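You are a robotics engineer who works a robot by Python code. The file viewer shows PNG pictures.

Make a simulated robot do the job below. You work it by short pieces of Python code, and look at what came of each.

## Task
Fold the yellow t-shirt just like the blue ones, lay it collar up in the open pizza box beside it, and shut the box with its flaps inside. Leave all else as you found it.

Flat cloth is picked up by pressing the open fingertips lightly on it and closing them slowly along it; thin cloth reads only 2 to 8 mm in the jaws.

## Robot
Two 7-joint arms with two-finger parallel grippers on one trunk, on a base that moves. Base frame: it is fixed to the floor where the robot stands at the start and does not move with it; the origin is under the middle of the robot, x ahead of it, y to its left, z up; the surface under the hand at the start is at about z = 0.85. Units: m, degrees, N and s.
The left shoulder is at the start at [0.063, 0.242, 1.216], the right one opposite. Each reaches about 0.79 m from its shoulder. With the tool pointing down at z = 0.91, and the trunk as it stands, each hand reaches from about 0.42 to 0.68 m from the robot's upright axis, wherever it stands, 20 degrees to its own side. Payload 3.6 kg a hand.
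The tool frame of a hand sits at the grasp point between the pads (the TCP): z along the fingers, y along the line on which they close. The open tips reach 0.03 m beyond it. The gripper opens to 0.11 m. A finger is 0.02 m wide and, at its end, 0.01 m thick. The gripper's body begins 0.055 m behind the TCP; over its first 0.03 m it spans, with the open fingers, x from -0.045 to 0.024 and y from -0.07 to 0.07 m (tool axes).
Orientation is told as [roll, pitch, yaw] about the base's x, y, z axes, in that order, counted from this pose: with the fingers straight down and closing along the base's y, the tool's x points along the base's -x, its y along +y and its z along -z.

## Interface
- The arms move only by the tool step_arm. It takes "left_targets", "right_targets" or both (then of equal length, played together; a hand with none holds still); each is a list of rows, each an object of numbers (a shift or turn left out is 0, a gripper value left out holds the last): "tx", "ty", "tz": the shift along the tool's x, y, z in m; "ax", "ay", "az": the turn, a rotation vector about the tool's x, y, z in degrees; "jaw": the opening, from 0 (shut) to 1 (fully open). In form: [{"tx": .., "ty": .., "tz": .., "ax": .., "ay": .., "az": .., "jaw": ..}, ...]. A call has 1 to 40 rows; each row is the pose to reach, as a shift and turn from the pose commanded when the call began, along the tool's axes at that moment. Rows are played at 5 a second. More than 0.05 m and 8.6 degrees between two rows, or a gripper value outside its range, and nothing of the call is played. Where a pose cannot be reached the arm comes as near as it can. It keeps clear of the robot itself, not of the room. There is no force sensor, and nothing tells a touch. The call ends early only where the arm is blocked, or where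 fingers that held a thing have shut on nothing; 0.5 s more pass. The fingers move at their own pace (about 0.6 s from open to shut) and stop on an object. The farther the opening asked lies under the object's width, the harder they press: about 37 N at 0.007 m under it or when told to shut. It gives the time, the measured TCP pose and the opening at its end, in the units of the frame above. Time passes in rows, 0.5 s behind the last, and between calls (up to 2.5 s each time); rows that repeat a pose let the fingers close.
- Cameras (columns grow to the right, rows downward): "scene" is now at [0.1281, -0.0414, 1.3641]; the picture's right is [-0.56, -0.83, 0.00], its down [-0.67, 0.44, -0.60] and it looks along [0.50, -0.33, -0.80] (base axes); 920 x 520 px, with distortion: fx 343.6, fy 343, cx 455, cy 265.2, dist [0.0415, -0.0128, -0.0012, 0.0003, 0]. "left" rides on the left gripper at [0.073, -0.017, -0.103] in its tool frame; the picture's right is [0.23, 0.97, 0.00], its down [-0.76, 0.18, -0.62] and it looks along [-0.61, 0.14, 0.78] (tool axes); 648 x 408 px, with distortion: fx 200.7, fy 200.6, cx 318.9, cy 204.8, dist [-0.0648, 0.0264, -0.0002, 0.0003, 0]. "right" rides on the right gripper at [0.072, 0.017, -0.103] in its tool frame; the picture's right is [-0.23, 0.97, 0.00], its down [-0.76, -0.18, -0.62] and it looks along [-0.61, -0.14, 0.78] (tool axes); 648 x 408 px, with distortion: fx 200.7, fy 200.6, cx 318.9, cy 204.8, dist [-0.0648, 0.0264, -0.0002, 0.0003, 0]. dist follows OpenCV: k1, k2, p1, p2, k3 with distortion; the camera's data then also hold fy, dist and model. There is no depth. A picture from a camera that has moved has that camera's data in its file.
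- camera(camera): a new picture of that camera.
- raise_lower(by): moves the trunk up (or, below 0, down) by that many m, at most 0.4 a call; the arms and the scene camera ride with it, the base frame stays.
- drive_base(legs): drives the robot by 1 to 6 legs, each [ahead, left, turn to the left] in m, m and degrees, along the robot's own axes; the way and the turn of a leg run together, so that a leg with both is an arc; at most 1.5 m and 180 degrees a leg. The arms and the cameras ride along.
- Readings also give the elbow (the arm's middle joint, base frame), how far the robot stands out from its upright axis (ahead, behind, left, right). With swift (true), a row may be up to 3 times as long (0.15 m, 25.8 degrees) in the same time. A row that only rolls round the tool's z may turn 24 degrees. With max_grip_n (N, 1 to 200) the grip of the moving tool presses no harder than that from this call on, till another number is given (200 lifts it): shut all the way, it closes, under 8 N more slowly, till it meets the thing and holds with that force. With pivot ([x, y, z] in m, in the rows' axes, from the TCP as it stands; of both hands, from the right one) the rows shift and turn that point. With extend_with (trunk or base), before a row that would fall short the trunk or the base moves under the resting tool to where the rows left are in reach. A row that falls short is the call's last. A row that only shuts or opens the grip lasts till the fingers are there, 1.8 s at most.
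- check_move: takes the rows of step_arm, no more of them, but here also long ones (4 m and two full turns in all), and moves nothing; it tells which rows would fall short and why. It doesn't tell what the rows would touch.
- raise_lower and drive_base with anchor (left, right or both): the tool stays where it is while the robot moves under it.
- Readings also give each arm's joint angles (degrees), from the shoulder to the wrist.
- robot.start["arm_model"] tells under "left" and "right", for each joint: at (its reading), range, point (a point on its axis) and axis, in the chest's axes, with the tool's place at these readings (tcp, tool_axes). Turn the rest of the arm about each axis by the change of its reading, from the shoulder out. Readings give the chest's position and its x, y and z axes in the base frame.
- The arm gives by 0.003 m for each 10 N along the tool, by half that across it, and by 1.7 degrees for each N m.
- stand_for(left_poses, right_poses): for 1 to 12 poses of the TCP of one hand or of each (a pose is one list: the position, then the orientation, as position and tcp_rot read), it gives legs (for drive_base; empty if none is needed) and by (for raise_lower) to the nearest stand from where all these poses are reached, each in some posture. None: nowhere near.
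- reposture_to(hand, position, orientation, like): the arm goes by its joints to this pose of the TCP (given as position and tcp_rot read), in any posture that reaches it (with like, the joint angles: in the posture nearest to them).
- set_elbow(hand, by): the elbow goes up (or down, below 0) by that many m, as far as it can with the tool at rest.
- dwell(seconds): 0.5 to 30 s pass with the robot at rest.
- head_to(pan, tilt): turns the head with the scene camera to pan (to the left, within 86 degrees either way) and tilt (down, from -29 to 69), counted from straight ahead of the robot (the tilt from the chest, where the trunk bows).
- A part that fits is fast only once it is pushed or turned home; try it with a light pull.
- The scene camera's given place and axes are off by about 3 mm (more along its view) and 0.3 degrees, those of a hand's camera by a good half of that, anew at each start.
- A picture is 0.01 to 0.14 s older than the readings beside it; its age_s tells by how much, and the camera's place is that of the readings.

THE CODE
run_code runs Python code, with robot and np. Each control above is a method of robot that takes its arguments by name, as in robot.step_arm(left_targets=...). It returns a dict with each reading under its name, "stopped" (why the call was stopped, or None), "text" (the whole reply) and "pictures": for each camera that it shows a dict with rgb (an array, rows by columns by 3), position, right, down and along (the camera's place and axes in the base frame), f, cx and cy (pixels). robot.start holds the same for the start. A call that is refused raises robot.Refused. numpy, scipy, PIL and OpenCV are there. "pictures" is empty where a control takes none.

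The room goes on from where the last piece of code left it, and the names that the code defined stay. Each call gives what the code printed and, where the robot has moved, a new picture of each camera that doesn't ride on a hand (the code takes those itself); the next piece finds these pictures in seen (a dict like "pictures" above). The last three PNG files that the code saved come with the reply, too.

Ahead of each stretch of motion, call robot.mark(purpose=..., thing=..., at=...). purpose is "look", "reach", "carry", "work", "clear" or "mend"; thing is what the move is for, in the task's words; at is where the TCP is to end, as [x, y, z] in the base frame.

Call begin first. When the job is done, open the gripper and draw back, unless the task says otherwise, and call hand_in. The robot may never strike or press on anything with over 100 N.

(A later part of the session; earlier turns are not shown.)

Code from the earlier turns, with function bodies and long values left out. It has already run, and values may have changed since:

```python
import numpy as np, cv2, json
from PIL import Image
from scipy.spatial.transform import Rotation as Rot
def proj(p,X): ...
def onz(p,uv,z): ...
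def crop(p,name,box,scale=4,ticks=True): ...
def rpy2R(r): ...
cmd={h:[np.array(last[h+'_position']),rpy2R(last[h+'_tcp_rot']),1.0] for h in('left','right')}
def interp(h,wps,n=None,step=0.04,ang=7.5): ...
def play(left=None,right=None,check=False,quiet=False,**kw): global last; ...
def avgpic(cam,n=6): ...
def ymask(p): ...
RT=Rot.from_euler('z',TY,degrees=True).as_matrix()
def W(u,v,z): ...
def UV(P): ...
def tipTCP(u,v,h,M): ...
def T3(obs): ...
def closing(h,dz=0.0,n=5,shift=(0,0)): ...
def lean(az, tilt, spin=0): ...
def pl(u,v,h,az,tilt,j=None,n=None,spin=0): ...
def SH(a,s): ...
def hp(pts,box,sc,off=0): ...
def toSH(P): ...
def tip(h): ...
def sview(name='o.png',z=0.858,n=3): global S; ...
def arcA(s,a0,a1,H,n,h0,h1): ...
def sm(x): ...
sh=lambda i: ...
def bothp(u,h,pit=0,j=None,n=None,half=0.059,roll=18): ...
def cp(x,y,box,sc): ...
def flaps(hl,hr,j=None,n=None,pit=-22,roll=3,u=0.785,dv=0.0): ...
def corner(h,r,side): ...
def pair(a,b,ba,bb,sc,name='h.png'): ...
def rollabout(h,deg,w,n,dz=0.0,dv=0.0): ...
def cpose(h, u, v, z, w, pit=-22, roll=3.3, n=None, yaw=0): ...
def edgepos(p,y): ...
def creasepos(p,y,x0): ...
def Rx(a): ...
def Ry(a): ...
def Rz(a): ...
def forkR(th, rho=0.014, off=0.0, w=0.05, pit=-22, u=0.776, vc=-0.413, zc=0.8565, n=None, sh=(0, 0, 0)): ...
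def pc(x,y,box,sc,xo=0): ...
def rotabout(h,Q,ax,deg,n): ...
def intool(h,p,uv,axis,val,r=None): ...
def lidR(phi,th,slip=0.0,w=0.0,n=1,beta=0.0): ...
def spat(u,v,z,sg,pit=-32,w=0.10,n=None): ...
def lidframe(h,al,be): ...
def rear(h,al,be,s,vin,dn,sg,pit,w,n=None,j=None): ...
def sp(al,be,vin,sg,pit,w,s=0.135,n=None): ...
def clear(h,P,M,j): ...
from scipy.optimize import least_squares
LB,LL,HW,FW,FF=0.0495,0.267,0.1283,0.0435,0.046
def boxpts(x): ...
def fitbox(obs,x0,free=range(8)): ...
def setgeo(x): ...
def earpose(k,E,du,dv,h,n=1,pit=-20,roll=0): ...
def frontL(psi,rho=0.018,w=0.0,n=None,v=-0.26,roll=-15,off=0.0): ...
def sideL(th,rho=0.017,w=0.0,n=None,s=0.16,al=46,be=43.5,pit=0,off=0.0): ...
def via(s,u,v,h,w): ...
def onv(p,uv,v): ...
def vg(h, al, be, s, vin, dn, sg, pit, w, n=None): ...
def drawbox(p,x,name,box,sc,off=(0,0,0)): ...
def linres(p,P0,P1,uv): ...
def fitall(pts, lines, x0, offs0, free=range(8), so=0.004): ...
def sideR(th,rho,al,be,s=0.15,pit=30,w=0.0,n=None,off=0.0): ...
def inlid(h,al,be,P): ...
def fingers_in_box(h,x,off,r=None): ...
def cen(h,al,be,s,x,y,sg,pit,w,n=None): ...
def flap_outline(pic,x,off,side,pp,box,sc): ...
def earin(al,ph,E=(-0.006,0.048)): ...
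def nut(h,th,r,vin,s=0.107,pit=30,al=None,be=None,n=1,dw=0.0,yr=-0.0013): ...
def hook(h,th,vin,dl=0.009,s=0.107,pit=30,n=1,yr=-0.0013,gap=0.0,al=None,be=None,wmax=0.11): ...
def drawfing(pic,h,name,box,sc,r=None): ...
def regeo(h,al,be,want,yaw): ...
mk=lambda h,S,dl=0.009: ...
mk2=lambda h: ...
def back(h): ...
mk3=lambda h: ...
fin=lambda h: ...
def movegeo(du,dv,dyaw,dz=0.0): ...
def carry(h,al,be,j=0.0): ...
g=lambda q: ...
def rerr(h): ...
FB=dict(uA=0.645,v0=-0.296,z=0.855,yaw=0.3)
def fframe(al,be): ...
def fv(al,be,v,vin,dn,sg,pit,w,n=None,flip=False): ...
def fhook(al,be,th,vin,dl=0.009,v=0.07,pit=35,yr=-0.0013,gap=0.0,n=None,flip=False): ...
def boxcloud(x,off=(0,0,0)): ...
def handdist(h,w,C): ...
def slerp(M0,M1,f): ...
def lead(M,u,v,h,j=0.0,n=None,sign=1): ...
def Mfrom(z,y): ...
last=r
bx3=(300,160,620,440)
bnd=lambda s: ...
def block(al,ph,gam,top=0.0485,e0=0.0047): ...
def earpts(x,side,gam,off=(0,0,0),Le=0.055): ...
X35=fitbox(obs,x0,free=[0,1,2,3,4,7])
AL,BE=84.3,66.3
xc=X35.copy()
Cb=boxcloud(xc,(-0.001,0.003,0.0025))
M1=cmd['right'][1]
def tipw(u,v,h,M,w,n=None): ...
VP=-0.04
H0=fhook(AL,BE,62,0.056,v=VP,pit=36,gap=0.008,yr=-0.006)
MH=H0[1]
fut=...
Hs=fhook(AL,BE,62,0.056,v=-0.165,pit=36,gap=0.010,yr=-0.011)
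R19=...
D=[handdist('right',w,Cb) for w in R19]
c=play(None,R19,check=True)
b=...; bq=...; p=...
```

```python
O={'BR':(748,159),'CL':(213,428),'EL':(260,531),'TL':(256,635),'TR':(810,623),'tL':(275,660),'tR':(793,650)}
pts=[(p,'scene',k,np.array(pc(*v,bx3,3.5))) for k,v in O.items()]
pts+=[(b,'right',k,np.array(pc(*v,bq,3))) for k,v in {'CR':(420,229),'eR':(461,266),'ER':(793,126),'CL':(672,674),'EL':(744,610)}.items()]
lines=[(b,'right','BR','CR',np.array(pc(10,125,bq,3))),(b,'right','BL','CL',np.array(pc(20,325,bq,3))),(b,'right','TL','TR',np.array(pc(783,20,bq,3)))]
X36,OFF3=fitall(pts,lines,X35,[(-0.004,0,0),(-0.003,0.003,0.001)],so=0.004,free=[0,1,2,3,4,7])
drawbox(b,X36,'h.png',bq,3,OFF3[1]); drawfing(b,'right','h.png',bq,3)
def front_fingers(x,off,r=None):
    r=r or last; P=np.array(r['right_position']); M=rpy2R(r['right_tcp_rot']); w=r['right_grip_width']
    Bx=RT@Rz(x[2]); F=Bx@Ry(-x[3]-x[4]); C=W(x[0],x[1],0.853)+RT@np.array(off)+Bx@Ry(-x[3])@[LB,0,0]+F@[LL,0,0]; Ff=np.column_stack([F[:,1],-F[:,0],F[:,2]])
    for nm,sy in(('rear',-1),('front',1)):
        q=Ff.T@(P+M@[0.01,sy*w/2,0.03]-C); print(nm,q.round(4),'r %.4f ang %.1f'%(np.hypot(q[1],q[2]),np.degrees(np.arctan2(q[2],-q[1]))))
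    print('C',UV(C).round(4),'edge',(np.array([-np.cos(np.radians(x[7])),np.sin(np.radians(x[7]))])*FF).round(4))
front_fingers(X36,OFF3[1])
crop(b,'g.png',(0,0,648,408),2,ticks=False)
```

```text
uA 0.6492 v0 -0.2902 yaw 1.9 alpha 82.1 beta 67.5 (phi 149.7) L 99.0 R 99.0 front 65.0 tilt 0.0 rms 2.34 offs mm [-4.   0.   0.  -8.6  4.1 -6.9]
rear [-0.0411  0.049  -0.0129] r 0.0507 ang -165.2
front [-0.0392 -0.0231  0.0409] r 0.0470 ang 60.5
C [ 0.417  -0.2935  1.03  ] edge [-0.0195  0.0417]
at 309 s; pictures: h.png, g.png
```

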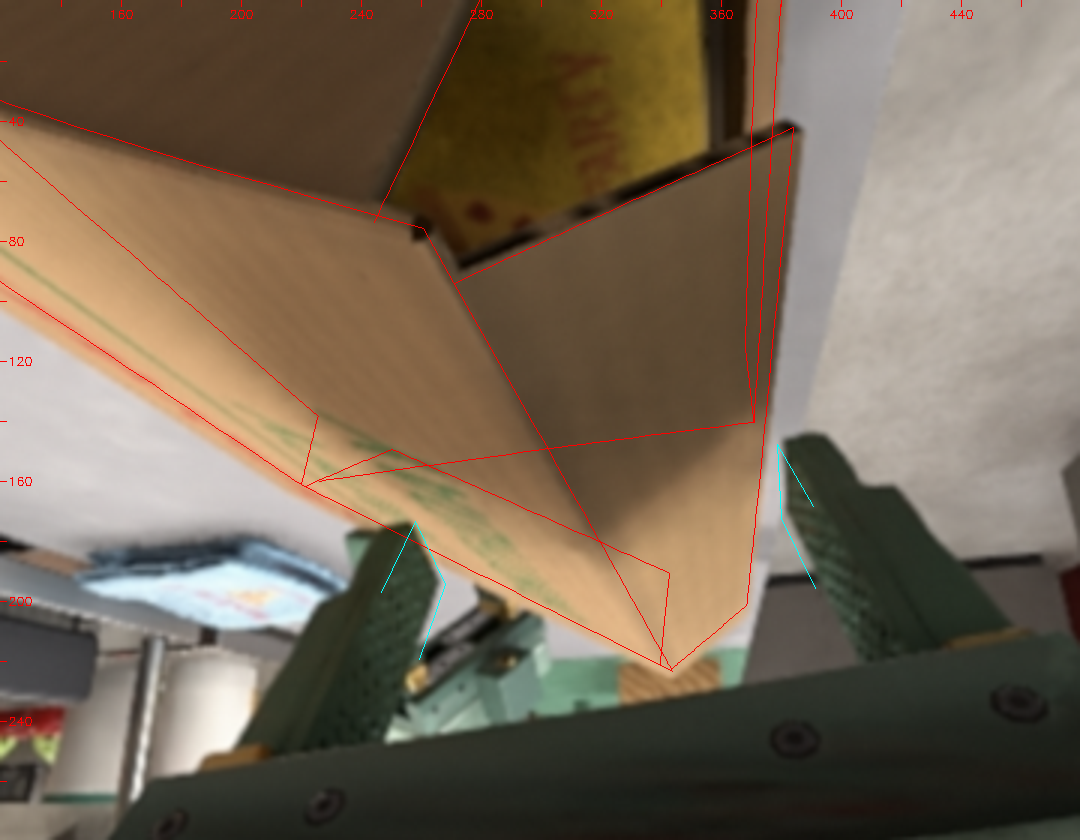

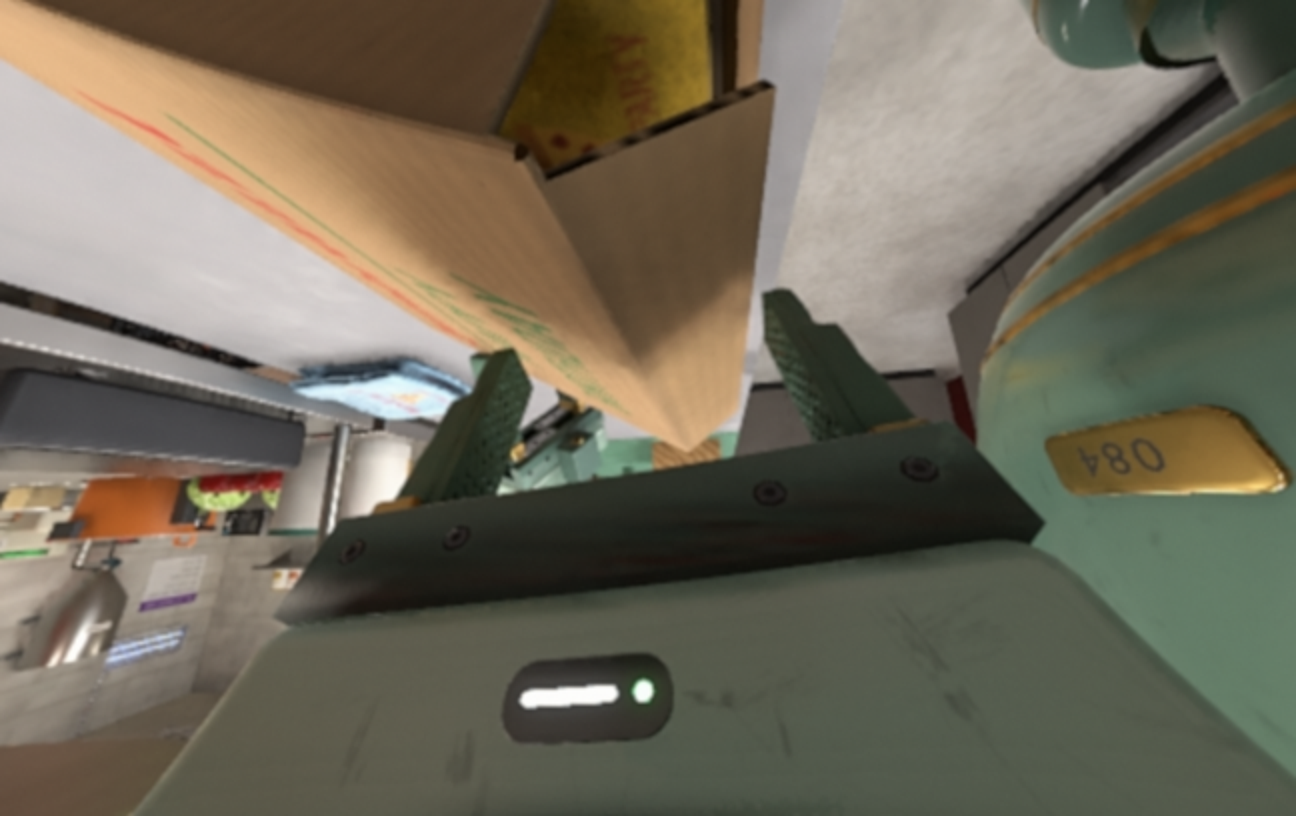

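```python
def fit6(pic,x,pts,lines,free=(7,),sr=1.0,st=0.008):
    x=np.array(x,float); free=list(free); c0=pic['position']
    def tf(y,P): Rr=Rot.from_rotvec(y[3:6],degrees=True).as_matrix(); return {k:c0+Rr@(v-c0)+y[:3] for k,v in P.items()}
    def f(y):
        z=x.copy(); z[free]=y[6:]; P=tf(y,boxpts(z))
        return np.concatenate([proj(pic,P[k])[0]-uv for k,uv in pts]+[[linres(pic,P[k0],P[k1],uv)] for k0,k1,uv in lines]+[y[:3]/st,y[3:6]/sr,(y[6:]-x[free])/5])
    s=least_squares(f,np.r_[np.zeros(6),x[free]],x_scale=[.001]*3+[1]*(3+len(free))); y=s.x; z=x.copy(); z[free]=y[6:]
    print('t mm',(RT.T@y[:3]*1000).round(1),'rot',(RT.T@y[3:6]).round(2),'free',y[6:].round(1),'rms',np.sqrt(np.mean(s.fun[:2*len(pts)+len(lines)]**2)).round(2))
    P=tf(y,boxpts(z)); return z,P
def local(P,r=None):
    r=r or last; Ph=np.array(r['right_position']); M=rpy2R(r['right_tcp_rot']); w=r['right_grip_width']
    C=(P['CL']+P['CR'])/2; l=P['CL']-P['CR']; l/=np.linalg.norm(l); d=C-(P['BL']+P['BR'])/2; d-=l*(d@l); d/=np.linalg.norm(d); Ff=np.column_stack([l,-d,np.cross(d,l)]); o={}
    for nm,sy in(('rear',-1),('front',1)):
        q=Ff.T@(Ph+M@[0.01,sy*w/2,0.03]-C); o[nm]=q; print(nm,q.round(4),'r %.4f ang %.1f'%(np.hypot(q[1],q[2]),np.degrees(np.arctan2(q[2],-q[1]))))
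    print('edge',(Ff.T@((P['EL']+P['ER'])/2-C)).round(4),'wall top outer',(Ff.T@((P['TL']+P['TR'])/2-C)).round(4),'C',UV(C).round(4)); return o
def drawP(pic,P,name,box,sc):
    crop(pic,name,box,sc); im=np.array(Image.open(name))
    for ch in ('BL CL CR BR','NR KR FR cR','eL EL ER eR','WL TL TR WR','TL tL tR TR'):
        ks=ch.split()
        for k0,k1 in zip(ks[:-1],ks[1:]):
            q=proj(pic,np.linspace(P[k0],P[k1],60)); q=((q[q[:,0]>-5e3]-box[:2]+0.5)*sc).round().astype(np.int32)
            if len(q)>1: cv2.polylines(im,[q],False,(255,0,0),1)
    Image.fromarray(im).save(name)
pp=[(k,np.array(pc(*v,bq,3))) for k,v in {'CR':(422,229),'eR':(461,266),'ER':(793,126),'CL':(672,674),'EL':(744,610)}.items()]
ll=[('BR','CR',np.array(pc(10,122,bq,3))),('BL','CL',np.array(pc(20,322,bq,3))),('TL','TR',np.array(pc(783,20,bq,3)))]
X37,P37=fit6(b,X35,pp,ll); o=local(P37); drawP(b,P37,'h.png',bq,3); drawfing(b,'right','h.png',bq,3)
```

```text
t mm [-0.1  3.4 -5.1] rot [0.54 1.53 2.06] free [65.] rms 2.66
rear [-0.0433  0.0488 -0.0145] r 0.0510 ang -163.4
front [-0.0402 -0.0226  0.0401] r 0.0460 ang 60.5
edge [-0.     -0.0194  0.0417] wall top outer [-0.      0.023   0.1392] C [ 0.4158 -0.2922  1.0295]
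at 309 s; pictures: h.png
```

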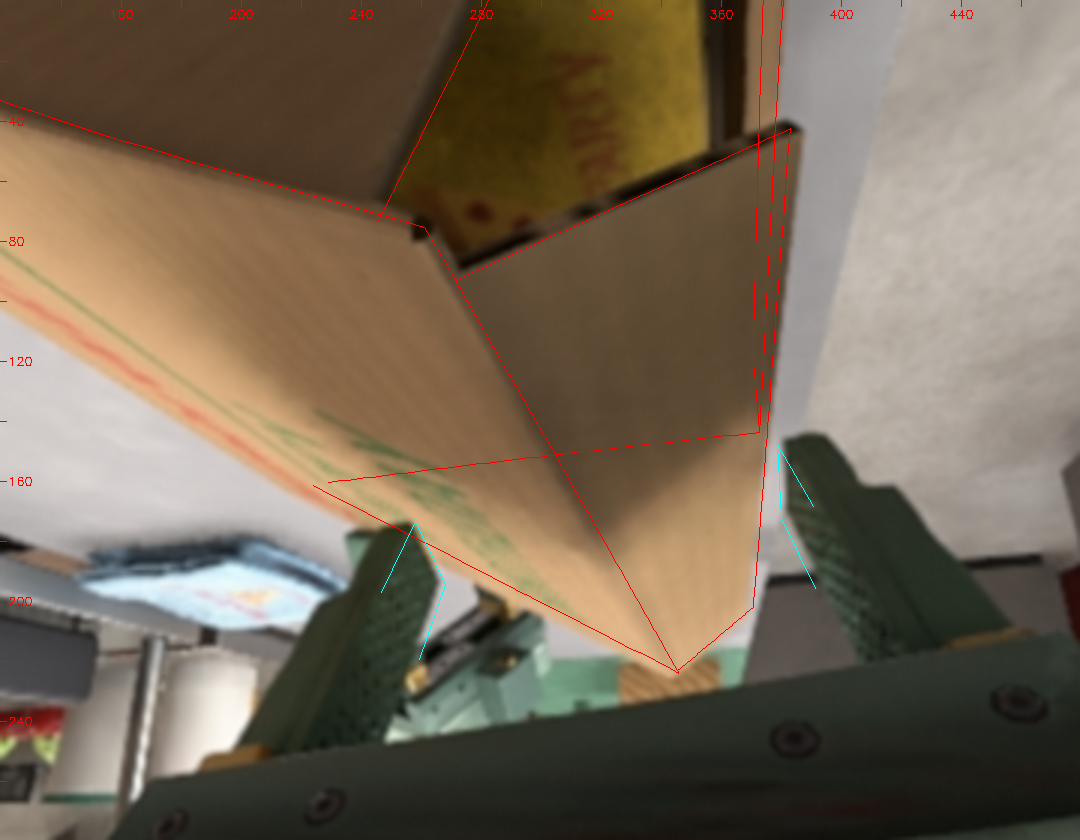

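```python
def refb(al,be,want):
    P,M,j=cmd['right']; C,F=fframe(al,be); Ff=np.column_stack([F[:,1],-F[:,0],F[:,2]])
    d=RT.T@(P+M@[0.01,-j*0.055,0.03]-(C+Ff@np.array(want))); FB['uA']+=d[0]; FB['v0']+=d[1]; FB['z']+=d[2]; print({k:round(float(v),4) for k,v in FB.items()})
refb(AL,BE,(VP,0.0490,-0.0142))
R20=interp('right',[fhook(AL,BE,62,0.056,v=VP,pit=36,gap=0.010,yr=-0.006,n=1),fhook(AL,BE,62,0.056,v=VP,pit=36,gap=0.008,yr=0.002,n=1)])
ML0=cmd['left'][1]; MS=Mfrom((0.28,0,-0.96),(0,-1,0)); PL0=cmd['left'][0]
L20=[tuple(cmd['left'])]*3+interp('left',[(PL0-0.04*ML0[:,2],ML0,None,1),tipw(0.62,-0.185,0.135,slerp(ML0,MS,0.45),0.085),tipw(0.675,-0.25,0.09,slerp(ML0,MS,0.9),0.10),tipw(0.676,-0.283,0.05,MS,0.10),tipw(0.6735,-0.285,0.03,MS,0.10)],step=0.045)
xs=X35.copy(); Cl=boxcloud(xs,(-0.004,0.001,0))
print([min(v for k,v in handdist('left',w,Cl).items() if v is not None) for w in L20])
c=play(L20,R20,check=True)
if 'every' in c['text']:
    robot.mark(purpose='reach',thing='pizza box back wall',at=[float(x) for x in L20[-1][0]])
    r=play(L20,R20)
    p=avgpic('scene'); crop(p,'s.png',(300,100,620,380),3.5)
    b=avgpic('right',4); crop(b,'g.png',bq,3); a=avgpic('left',4); crop(a,'h.png',(150,40,490,280),3)
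```

```text
{'uA': 0.6447, 'v0': -0.2914, 'z': 0.8488, 'yaw': 0.6}
[1, 1, 1, 22, 18, 16, 25, 39, 34, 32, 34, 36, 21, 13, 5]
every row is in reach
t 312.4 stopped None
  left [0.6421, -0.3357, 0.9118] [0.2, 16.1, 175.5] w 0.0999 q [54.5, -0.4, -66.5, 51.8, 58.8, -85.0, -105.1] elb [0.398, -0.1211, 1.1529]
  right [0.3864, -0.3751, 1.0313] [-2.8, -35.9, 87.8] w 0.087 q [85.6, 39.9, -115.7, 128.9, 69.5, -40.7, 17.3] elb [0.3429, -0.753, 1.292]
  base [0.0877, -0.3066, -4.9] chest [0.1089, -0.3094, 1.3367] [0.9951, -0.087, -0.0471] trunk [-0.451, 0.312] out [0.61, 0.31, 0.3, 0.5]
  err left [1.4 0.6 0. ] mm 0.3 deg
  err right [ 0.9 -0.4 -1. ] mm 0.1 deg
at 312 s; pictures: scene, s.png, g.png, h.png
```

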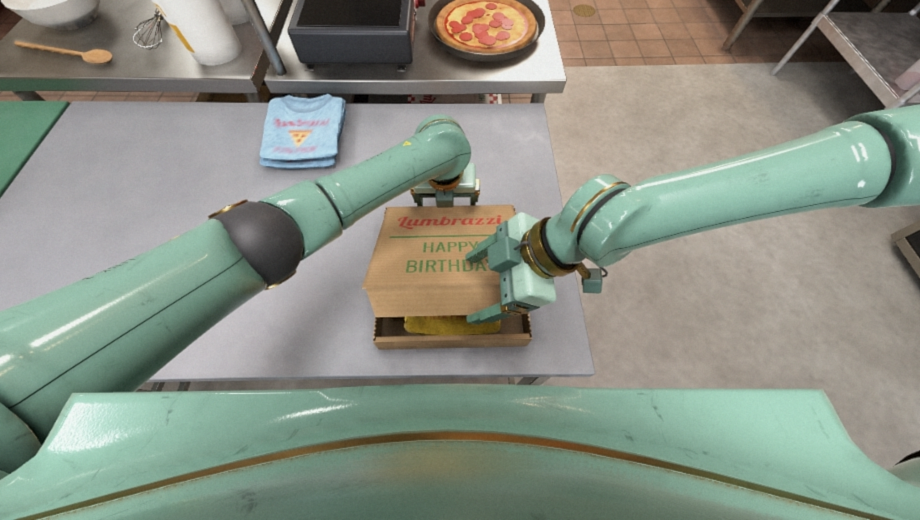

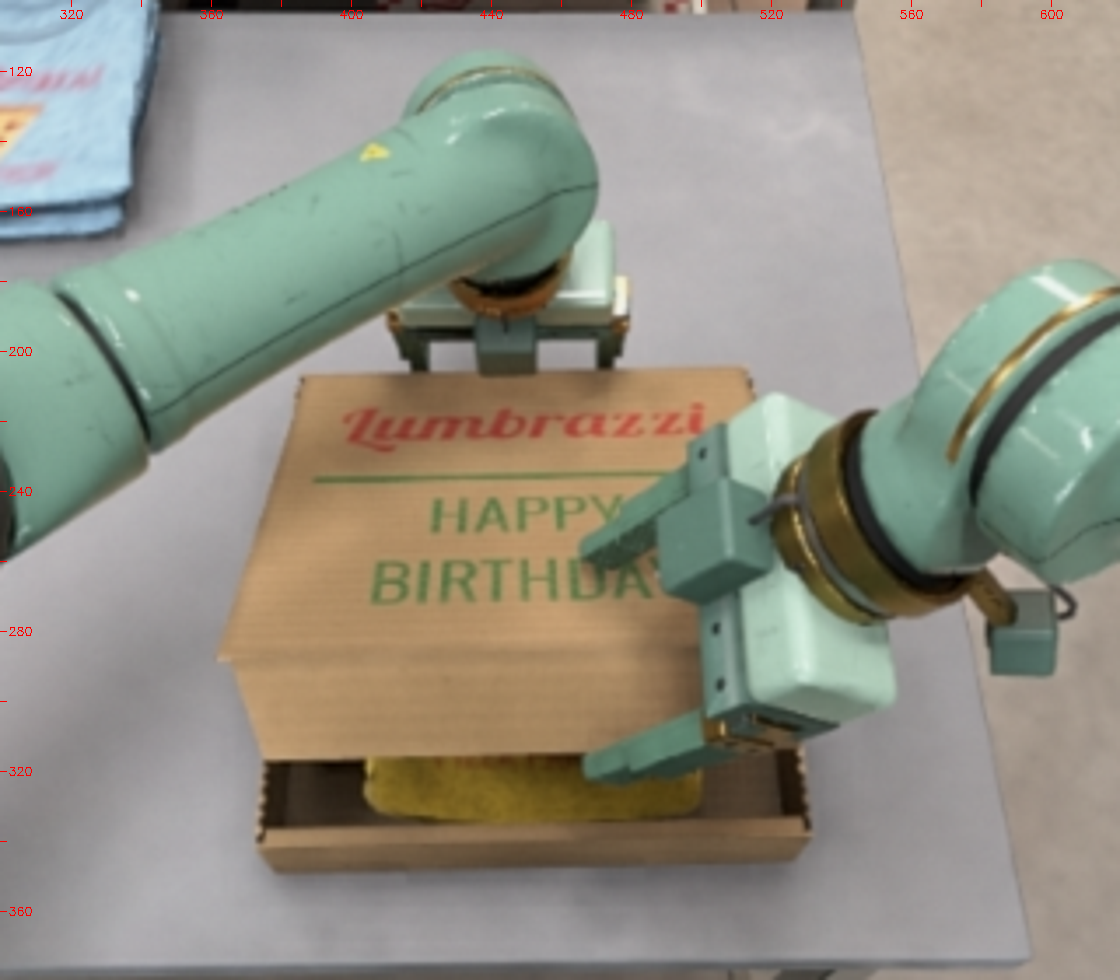

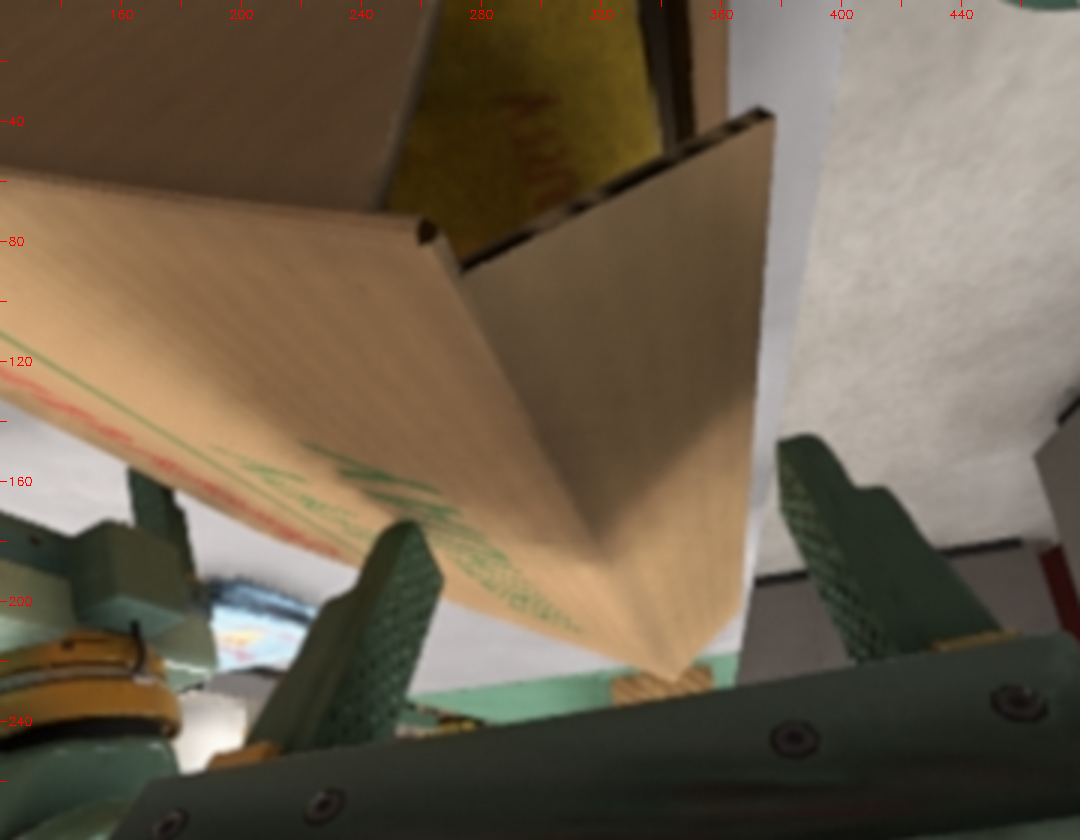

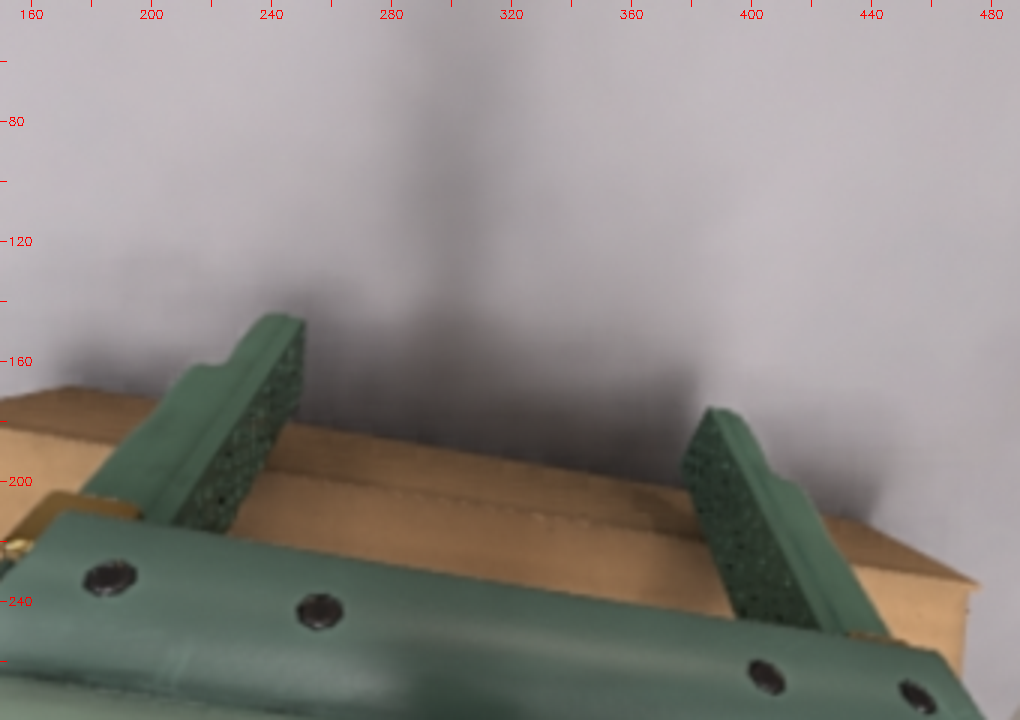

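```python
bx4=(300,100,620,380)
O={'BL':(302,377),'BR':(748,368),'CL':(219,659),'EL':(264,760),'TL':(256,845),'TR':(810,833),'tL':(275,871),'tR':(793,861)}
obs=[(p,k,np.array(pc(*v,bx4,3.5))) for k,v in O.items()]
X38=fitbox(obs,X35,free=[0,1,2,3,4,7])
pp2=[(k,np.array(pc(*v,bq,3))) for k,v in {'CR':(427,230),'eR':(463,270),'ER':(765,114),'CL':(677,677),'EL':(737,610)}.items()]
ll2=[('BR','CR',np.array(pc(10,178,bq,3))),('BL','CL',np.array(pc(20,408,bq,3))),('TL','TR',np.array(pc(729,20,bq,3)))]
def boxpts2(x,g):
    ff,hc,he,hE,ht=g; P=boxpts(x); uA,v0,yaw,al,be=x[:5]; Bx=Rz(yaw); A=np.array([uA,v0,0.853]); Bp=A+Bx@Ry(-al)@[LB,0,0]; F=Bx@Ry(-al-be); f=np.radians(x[7])
    for k,s in(('L',1),('R',-1)):
        P['C'+k]=W(*(Bp+F@[LL,s*hc,0])); P['e'+k]=W(*(Bp+F@[LL,s*he,0])); P['E'+k]=W(*(Bp+F@[LL+ff*np.cos(f),s*hE,ff*np.sin(f)])); P['B'+k]=W(*(Bp+F@[0,s*hc,0]))
        P['T'+k]=W(*(A+Bx@[-0.276,s*0.1335,ht]))
    return P
g0=np.array([FF,0.1293,0.1225,0.1112,0.049])
def fitR(x,pic,pp_,ll_,sobs,contact=True,gfree=True,y0=None,r=None,free=(3,4,7,0)):
    r=r or last; x=np.array(x,float); free=list(free); c0=pic['position']; Ph=np.array(r['right_position']); M=rpy2R(r['right_tcp_rot']); w=r['right_grip_width']; tipc=Ph+M@[0.01,-w/2,0.03]
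    def tf(y,P): Rr=Rot.from_rotvec(y[3:6],degrees=True).as_matrix(); return {k:c0+Rr@(v-c0)+y[:3] for k,v in P.items()}
    def un(y): z=x.copy(); z[free]=y[11:]; return z,y[6:11]
    def f(y):
        z,gg=un(y); P0=boxpts2(z,gg); P=tf(y,P0); n=np.cross(P['CL']-P['BL'],P['CL']-P['CR']); n/=np.linalg.norm(n)
        res=[proj(pic,P[k])[0]-uv for k,uv in pp_]+[[linres(pic,P[k0],P[k1],uv)] for k0,k1,uv in ll_]+[2*(proj(q,P0[k])[0]-uv) for q,k,uv in sobs]
        return np.concatenate(res+[[((tipc-P['CL'])@n+0.0013)/0.0004*contact],y[:3]/0.008,y[3:6]/0.7,(gg-g0)/(0.003 if gfree else 1e-5),(y[11:]-x[free])/[0.01 if i<2 else 15 for i in free]])
    s=least_squares(f,np.r_[np.zeros(6),g0,x[free]],x_scale=[.001]*3+[1]*3+[.001]*5+[.001 if i<2 else 1 for i in free]); z,gg=un(s.x); y=s.x
    print('t mm',(RT.T@y[:3]*1000).round(1),'rot',(RT.T@y[3:6]).round(2),'geo',gg.round(4),'x',z[[0,3,4,7]].round(4),'rms',np.sqrt(np.mean(s.fun[:2*len(pp_)+len(ll_)]**2)).round(2))
    return z,gg,tf(y,boxpts2(z,gg))
for ct in(False,True):
    X39,gg,P39=fitR(X38,b,pp2,ll2,obs,contact=ct); o=local(P39)
drawP(b,P39,'h.png',bq,3); drawfing(b,'right','h.png',bq,3)
drawbox(a,X38,'g.png',(150,40,490,280),3,(-0.004,0.001,0)); drawfing(a,'left','g.png',(150,40,490,280),3)
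```

```text
uA 0.6504 v0 -0.2946 yaw 0.6 alpha 84.3 beta 68.7 (phi 153.0) L 99.0 R 99.0 front 70.4 tilt 0.0 rms 0.51
t mm [-0.9  1.9 -2.6] rot [0.25 1.69 1.77] geo [0.0439 0.1288 0.124  0.1118 0.0483] x [ 0.6505 85.4344 67.3457 65.544 ] rms 2.09
rear [-0.0412  0.0512 -0.0065] r 0.0516 ang -172.7
front [-0.0386 -0.0232  0.0385] r 0.0449 ang 58.9
edge [ 0.     -0.0182  0.04  ] wall top outer [-0.      0.0185  0.129 ] C [ 0.4095 -0.2945  1.0221]
t mm [-2.5 -2.1  3.6] rot [-0.38  1.3   1.28] geo [0.0425 0.129  0.1249 0.111  0.0478] x [ 0.6507 87.1329 65.5772 68.7947] rms 2.51
rear [-0.0359  0.055  -0.0023] r 0.0551 ang -177.6
front [-0.034  -0.0196  0.0423] r 0.0466 ang 65.1
edge [-0.     -0.0154  0.0396] wall top outer [0.     0.0203 0.1292] C [ 0.4086 -0.2992  1.027 ]
at 312 s; pictures: h.png, g.png
```

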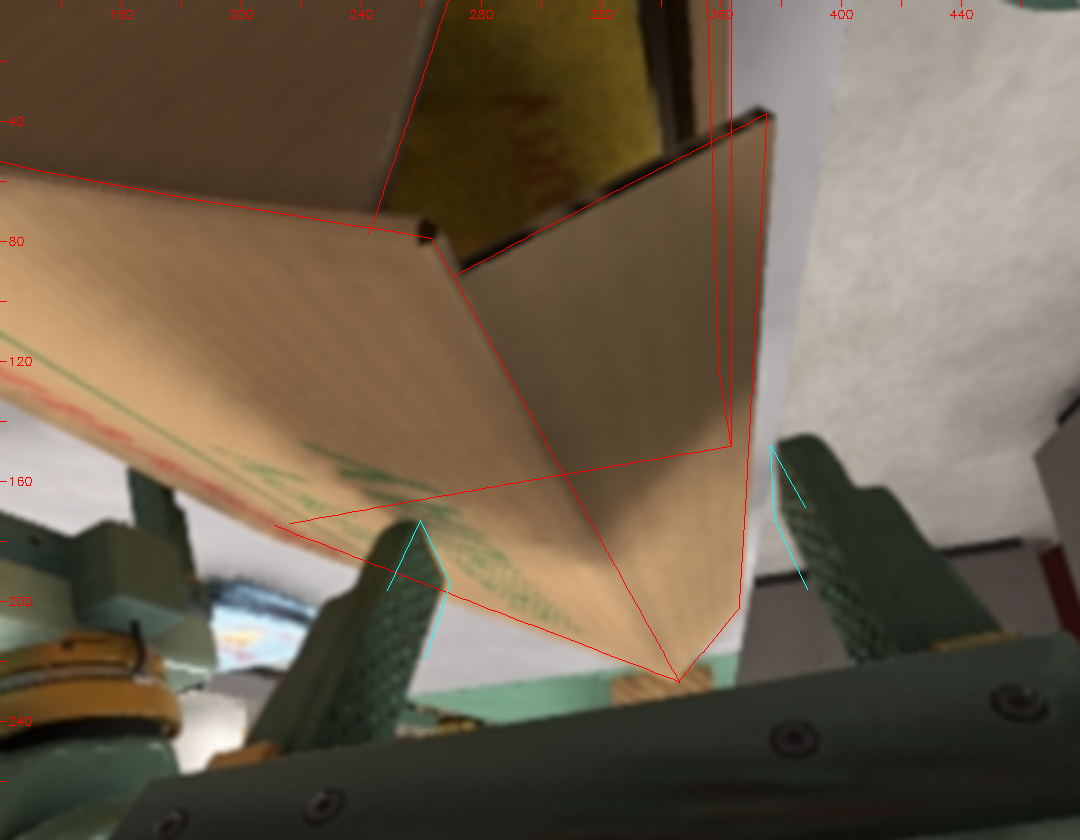

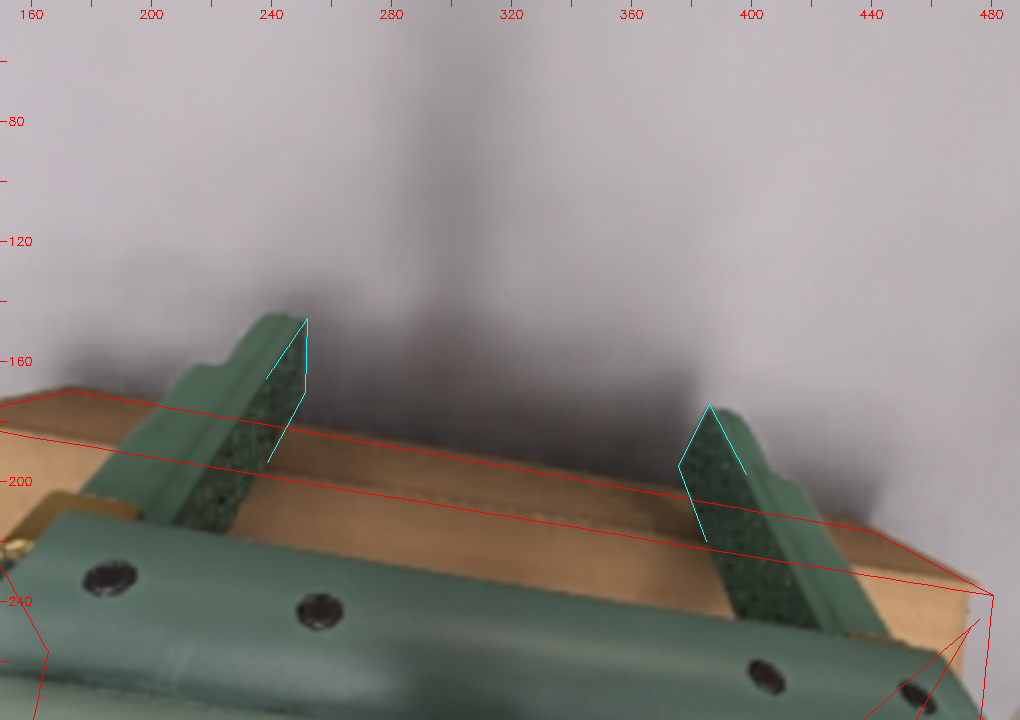

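```python
FF=0.044; AL,BE=85,68
refb(AL,BE,(VP,0.054,-0.0013))
def fh(al,be,th,vin,dl=0.011,gap=0.0,yr=-0.0013,pit=36): return fhook(al,be,th,vin,dl=dl,v=VP,pit=pit,gap=gap,yr=yr,n=1)
seq=[(85,68,66,0.0575,0.011,0.005),(85.3,68.5,66,0.0575,0.011,0.0),(86,69.5,76,0.0575,0.011,-0.0005),(87,70.5,86,0.057,0.011,-0.001),(88,71.5,96,0.056,0.011,-0.0015),(89,73,106,0.054,0.0105,-0.002)]
R21=interp('right',[fh(al,be,th,vin,dl,gp,yr=-0.0013-0.001*(th>70)) for al,be,th,vin,dl,gp in seq])
PS=cmd['left'][0]
L21=interp('left',[(PS+RT@[-d,0,0],MS,None,1) for d in(0.004,0.006,0.0075,0.009,0.0105,0.012)])
print([round(float(np.degrees(Rot.from_matrix(x[1].T@y[1]).magnitude())),1) for x,y in zip([cmd['right']]+R21,R21)],[round(w[2]*110,1) for w in R21])
c=play(L21,R21,check=True)
if 'every' in c['text']:
    robot.mark(purpose='work',thing='pizza box front flap',at=[float(x) for x in R21[-1][0]])
    r=play(L21,R21); AL,BE=89,73
    p=avgpic('scene'); crop(p,'s.png',bx4,3.5)
    b=avgpic('right',4); crop(b,'g.png',bq,3); a=avgpic('left',4); crop(a,'h.png',(150,40,490,280),3); print(rerr('left'),rerr('right'))
```

```text
{'uA': 0.6427, 'v0': -0.2914, 'z': 0.8567, 'yaw': 0.6}
[6.1, 0.8, 6.7, 6.7, 7.1, 8.1] [np.float64(86.2), np.float64(86.2), np.float64(81.8), np.float64(76.0), np.float64(69.2), np.float64(61.4)]
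every row is in reach
t 314.1 stopped None
  left [0.6302, -0.3348, 0.9124] [0.2, 16.2, 175.7] w 0.0999 q [53.0, 1.5, -66.7, 57.0, 58.7, -87.6, -101.7] elb [0.395, -0.1112, 1.146]
  right [0.3729, -0.3743, 0.9779] [-44.1, -27.7, 110.3] w 0.0612 q [53.9, 42.7, -109.4, 132.3, 6.1, -61.3, 33.5] elb [0.2769, -0.759, 1.1739]
  base [0.0877, -0.3066, -4.9] chest [0.1089, -0.3093, 1.3367] [0.9951, -0.0871, -0.0471] trunk [-0.451, 0.312] out [0.6, 0.31, 0.3, 0.51]
  err left [1.5 0.6 0.6] mm 0.2 deg
  err right [-0.3 -0.4 -0.6] mm 0.2 deg
(array([1.4, 0.7, 0.6]), array([-0.19,  0.06,  0.14])) (array([-0.3, -0.4, -0.6]), array([ 0.14, -0.14,  0.05]))
at 314 s; pictures: scene, s.png, g.png, h.png
```

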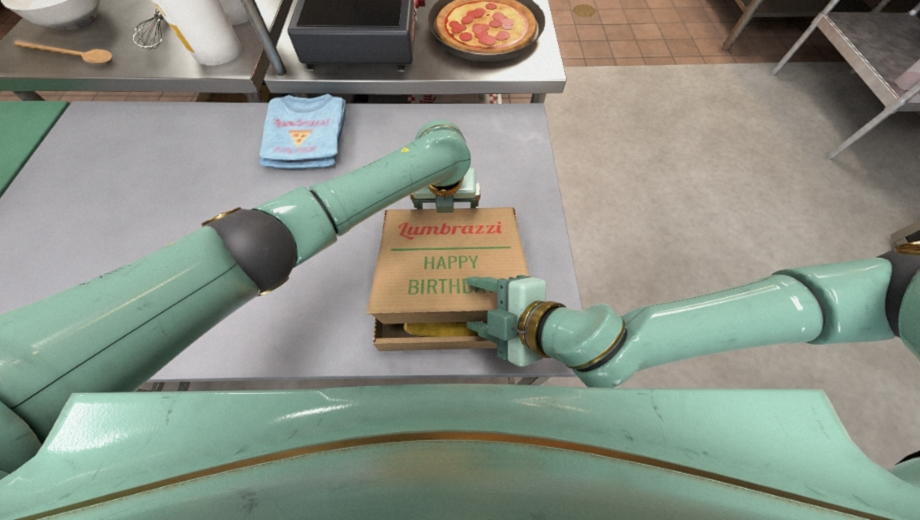

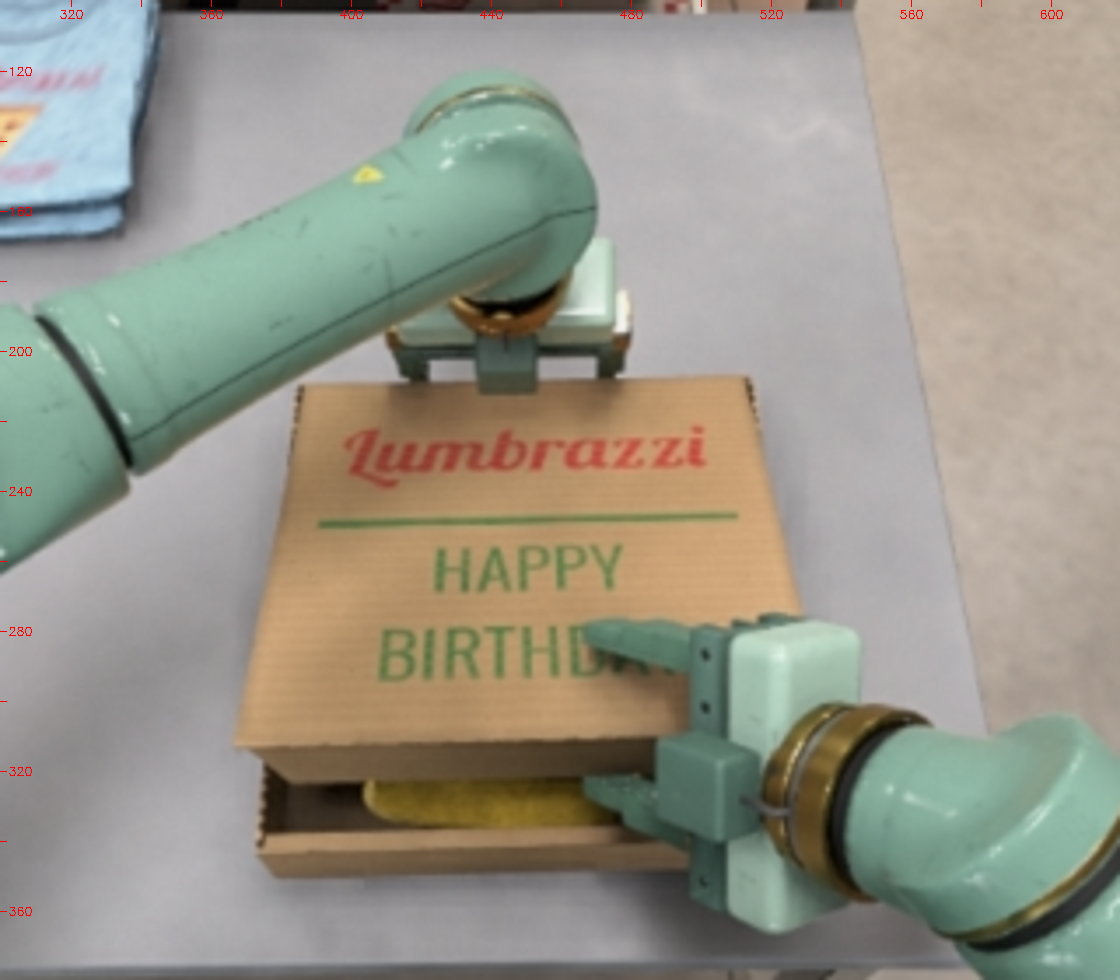

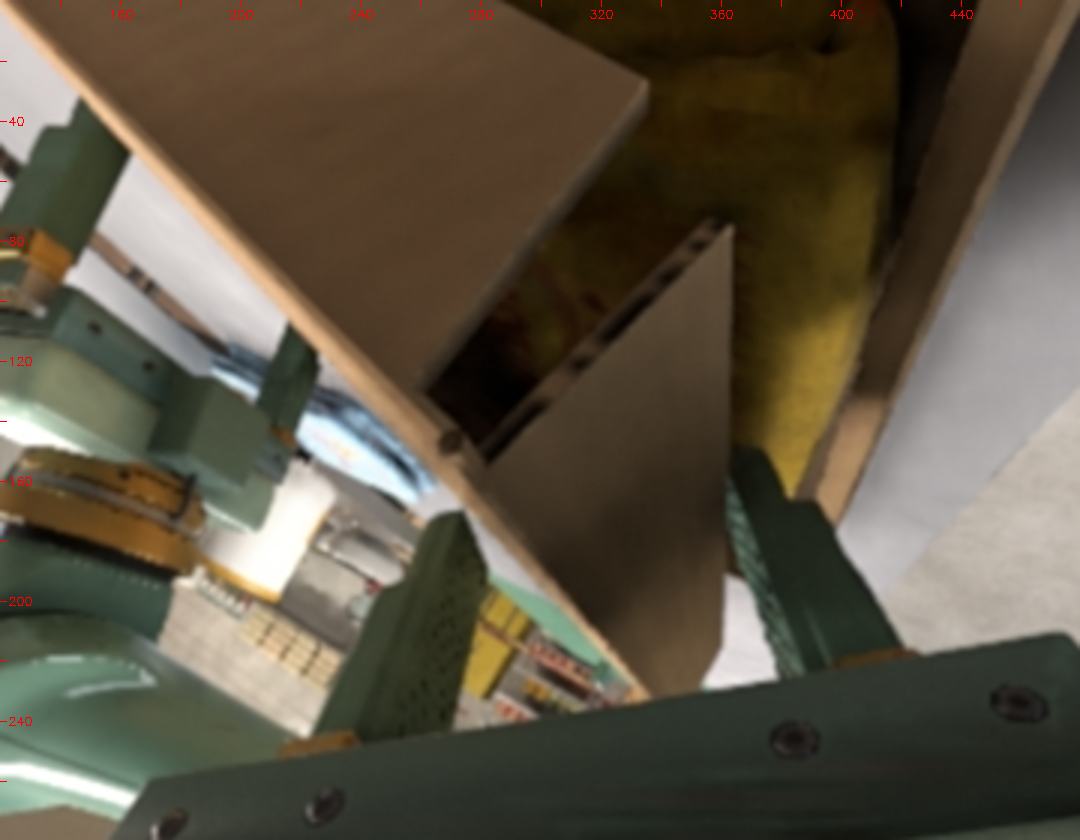

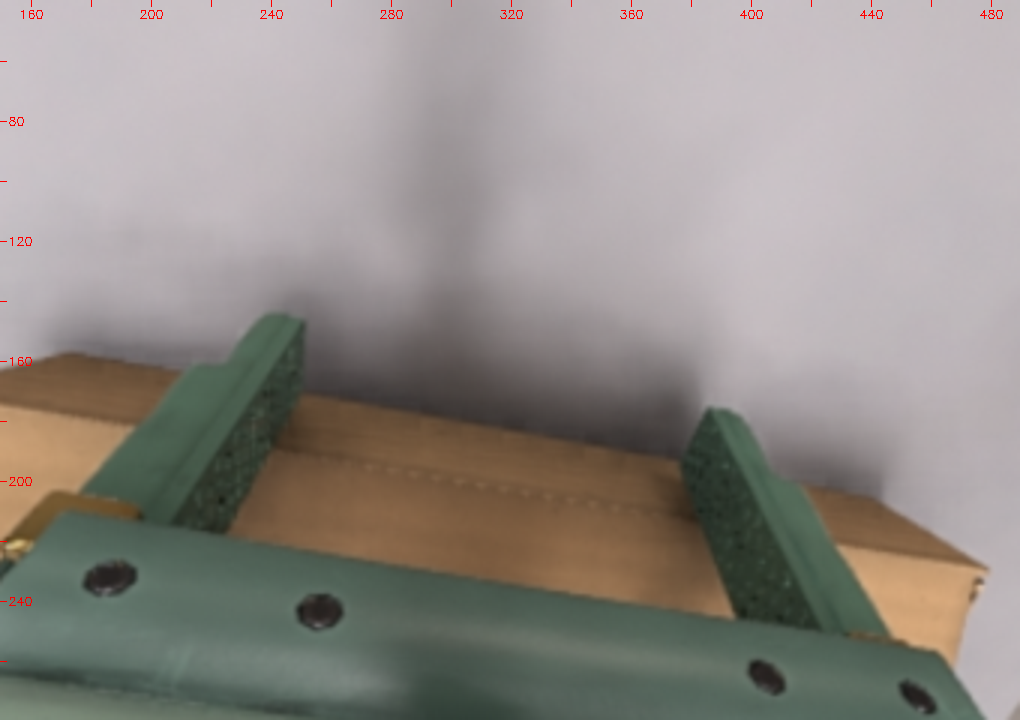

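```python
O={'BL':(301,386),'BR':(749,377),'CL':(236,745),'EL':(292,781),'TL':(257,851),'tL':(275,877)}
obs=[(p,k,np.array(pc(*v,bx4,3.5))) for k,v in O.items()]
x0=X38.copy(); x0[3:5]=[89,73]; x0[7]=105
X40=fitbox(obs,x0,free=[0,1,2,3,4,7])
pp3=[(k,np.array(pc(*v,bq,3))) for k,v in {'CR':(450,440),'eR':(487,458),'ER':(720,223),'EL':(718,648)}.items()]
ll3=[('BR','CR',np.array(pc(25,12,bq,3))),('TL','TR',np.array(pc(1062,10,bq,3))),('TL','TR',np.array(pc(838,520,bq,3))),('CL','CR',np.array(pc(640,690,bq,3)))]
g0=np.array([0.044,0.1293,0.124,0.1115,0.049])
for ct in(False,True):
    X41,gg,P41=fitR(X40,b,pp3,ll3,obs,contact=ct); o=local(P41)
    E=UV((P41['EL']+P41['ER'])/2); T=UV((P41['TL']+P41['TR'])/2); print('edge - wall outer top',(E-T).round(4))
drawP(b,P41,'h.png',bq,3); drawfing(b,'right','h.png',bq,3)
# inner top edge of the front wall, on the level of its top
for q in((975,5),(880,275),(797,492)): print((UV(onz(b,np.array([pc(*q,bq,3)]),T[2])[0])-T).round(4))
print('shirt hem',[(UV(onz(b,np.array([pc(*q,bq,3)]),T[2]-0.028)[0])-T).round(4) for q in((897,100),(885,260))])
```

```text
uA 0.6479 v0 -0.2945 yaw 0.8 alpha 89.0 beta 73.3 (phi 162.2) L 99.0 R 99.0 front 106.0 tilt 0.0 rms 0.5
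t mm [-5.4  0.7  3.8] rot [ 1.03 -0.28  0.52] geo [0.0429 0.1297 0.1253 0.1117 0.0493] x [  0.6473  87.8308  74.7419 107.0733] rms 1.39
rear [-0.0387  0.0573 -0.0013] r 0.0573 ang -178.7
front [-0.0388  0.0224  0.0489] r 0.0538 ang 114.6
edge [0.     0.0126 0.041 ] wall top outer [0.     0.0019 0.0834] C [ 0.3877 -0.2967  0.9893]
edge - wall outer top [ 0.0227 -0.0002  0.0374]
t mm [-5.4  0.7  3.8] rot [ 1.04 -0.28  0.52] geo [0.0429 0.1297 0.1253 0.1117 0.0493] x [  0.6473  87.8309  74.742  107.0774] rms 1.39
rear [-0.0387  0.0573 -0.0013] r 0.0573 ang -178.7
front [-0.0388  0.0224  0.0489] r 0.0538 ang 114.6
edge [-0.      0.0126  0.041 ] wall top outer [-0.      0.0019  0.0834] C [ 0.3877 -0.2967  0.9894]
edge - wall outer top [ 0.0227 -0.0002  0.0374]
[ 0.0113 -0.1139 -0.    ]
[ 0.0114 -0.0748 -0.    ]
[ 0.014   0.0156 -0.    ]
shirt hem [array([ 0.0224, -0.0829, -0.028 ]), array([ 0.0153, -0.0502, -0.028 ])]
at 314 s; pictures: h.png
```

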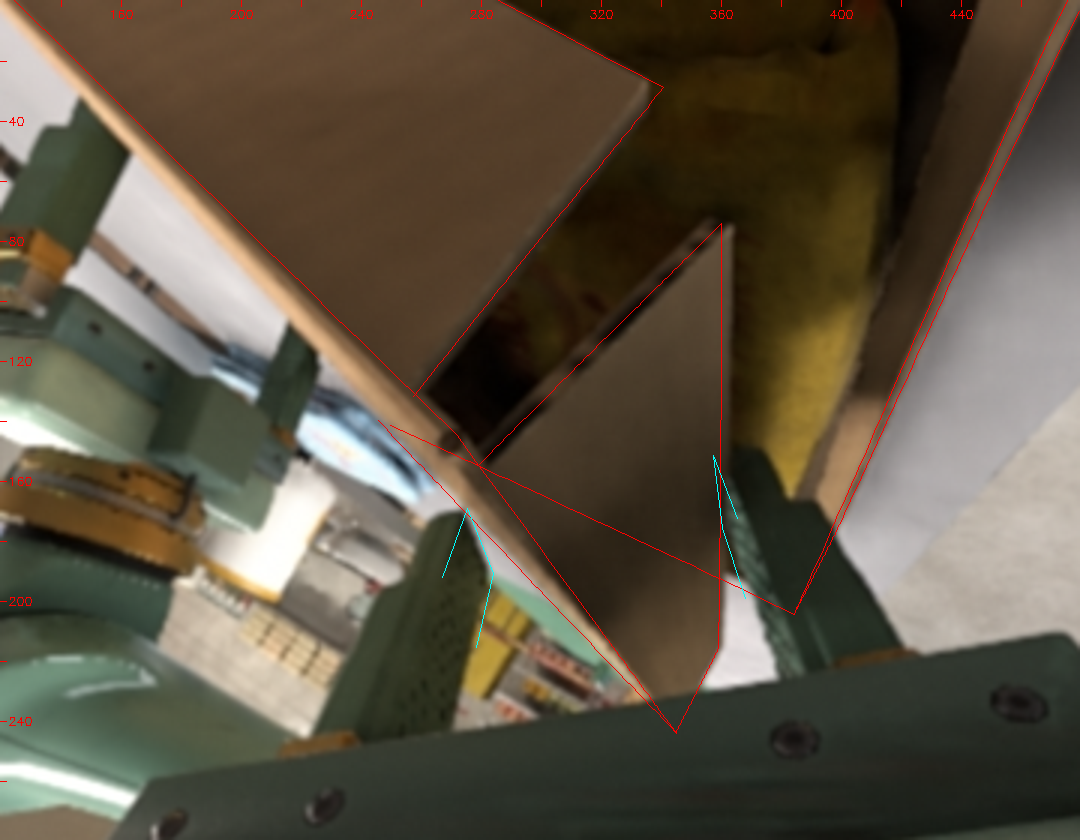

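```python
FF=0.043; AL,BE=88.7,73.7
refb(AL,BE,(VP,0.0573,-0.0016))
def fnut(al,be,xf,yf,vin=0.0573,yr=-0.0016,pit=36,n=1):
    sg=-np.degrees(np.arctan2(vin-xf,yf-yr)); w=np.hypot(vin-xf,yf-yr); return fv(al,be,VP,vin,yr,sg,pit,w,n)
def face(th,r): t=np.radians(th); return (-r*np.cos(t)-0.0013*np.sin(t),r*np.sin(t)-0.0013*np.cos(t))
R22=interp('right',[fnut(88.8,74.6,0.0165,0.0452),fnut(88.9,75.6,*face(106.5,0.0425)),fnut(89,77,*face(106.5,0.034)),fnut(89,78.5,*face(107,0.0255))])
print([round(float(np.degrees(Rot.from_matrix(x[1].T@y[1]).magnitude())),1) for x,y in zip([cmd['right']]+R22,R22)],[round(float(w[2]*110),1) for w in R22])
nxt=[fnut(89.3,83.7,*face(106,0.025))[:3]]
xs=X41.copy(); xs[3:5]=[89.3,83.7]; print(handdist('right',nxt[0],boxcloud(xs,(-0.0054,0.0007,0.0038))))
c=play(None,R22+nxt,check=True)
if 'every' in c['text']:
    robot.mark(purpose='work',thing='pizza box front flap',at=[float(x) for x in R22[-1][0]])
    r=play(None,R22); AL,BE=89,78.5
    p=avgpic('scene'); crop(p,'s.png',bx4,3.5)
    b=avgpic('right',4); crop(g(b),'g.png',bq,3); print(rerr('left'),rerr('right'))
```

```text
{'uA': 0.6419, 'v0': -0.2914, 'z': 0.8592, 'yaw': 0.6}
[5.6, 5.2, 5.8, 6.5] [62.1, 63.1, 59.9, 57.5]
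{'f+': 2, 'f-': 4, 'F+': 6, 'F-': 26, 'body': 39, 'wrist': 56, 'cam': 48, 'table': 60}
every row is in reach
STOPPED time: 315.4
left_position: [0.6303, -0.3348, 0.9122]
left_tcp_rot: [0.2, 16.3, 175.7]
left_grip_width: 0.0999
left_joint angles: [53.0, 1.4, -66.7, 57.0, 58.6, -87.6, -101.7]
left_elbow: [0.3951, -0.111, 1.145]
right_position: [0.3756, -0.3742, 0.977]
right_tcp_rot: [-18.3, -34.7, 96.9]
right_grip_width: 0.0567
right_joint angles: [69.2, 40.9, -113.2, 128.8, 38.0, -47.4, 28.0]
right_elbow: [0.3181, -0.755, 1.2241]
right joints allow a turn about the tool's z of: [210.0, -250.0]
trunk travel left (down, up): [-0.45, 0.313]
robot x, y, heading: [0.0877, -0.3066, -4.9]
stands out: [0.6, 0.31, 0.3, 0.5]
chest position: [0.1088, -0.3093, 1.3363]
chest axes: [[0.9951, -0.0871, -0.0472], [0.0872, 0.9962, 0.0001], [0.047, -0.0042, 0.9989]]
head pan, tilt: [-0.1, 62.0]
stopped in row 4 (right hand): the held thing left the tool; the commanded pose is now the measured one
t 315.4 stopped stopped in row 4 (right hand): the held thing left the tool; the commanded pose is now the measured one
  left [0.6303, -0.3348, 0.9122] [0.2, 16.3, 175.7] w 0.0999 q [53.0, 1.4, -66.7, 57.0, 58.6, -87.6, -101.7] elb [0.3951, -0.111, 1.145]
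  right [0.3756, -0.3742, 0.977] [-18.3, -34.7, 96.9] w 0.0567 q [69.2, 40.9, -113.2, 128.8, 38.0, -47.4, 28.0] elb [0.3181, -0.755, 1.2241]
  base [0.0877, -0.3066, -4.9] chest [0.1088, -0.3093, 1.3363] [0.9951, -0.0871, -0.0472] trunk [-0.45, 0.313] out [0.6, 0.31, 0.3, 0.5]
  err right [0. 0. 0.] mm 0.0 deg
(array([1.5, 0.7, 0.4]), array([-0.19, -0.04,  0.14])) (array([0., 0., 0.]), array([0., 0., 0.]))
at 315 s; pictures: scene, s.png, g.png
```

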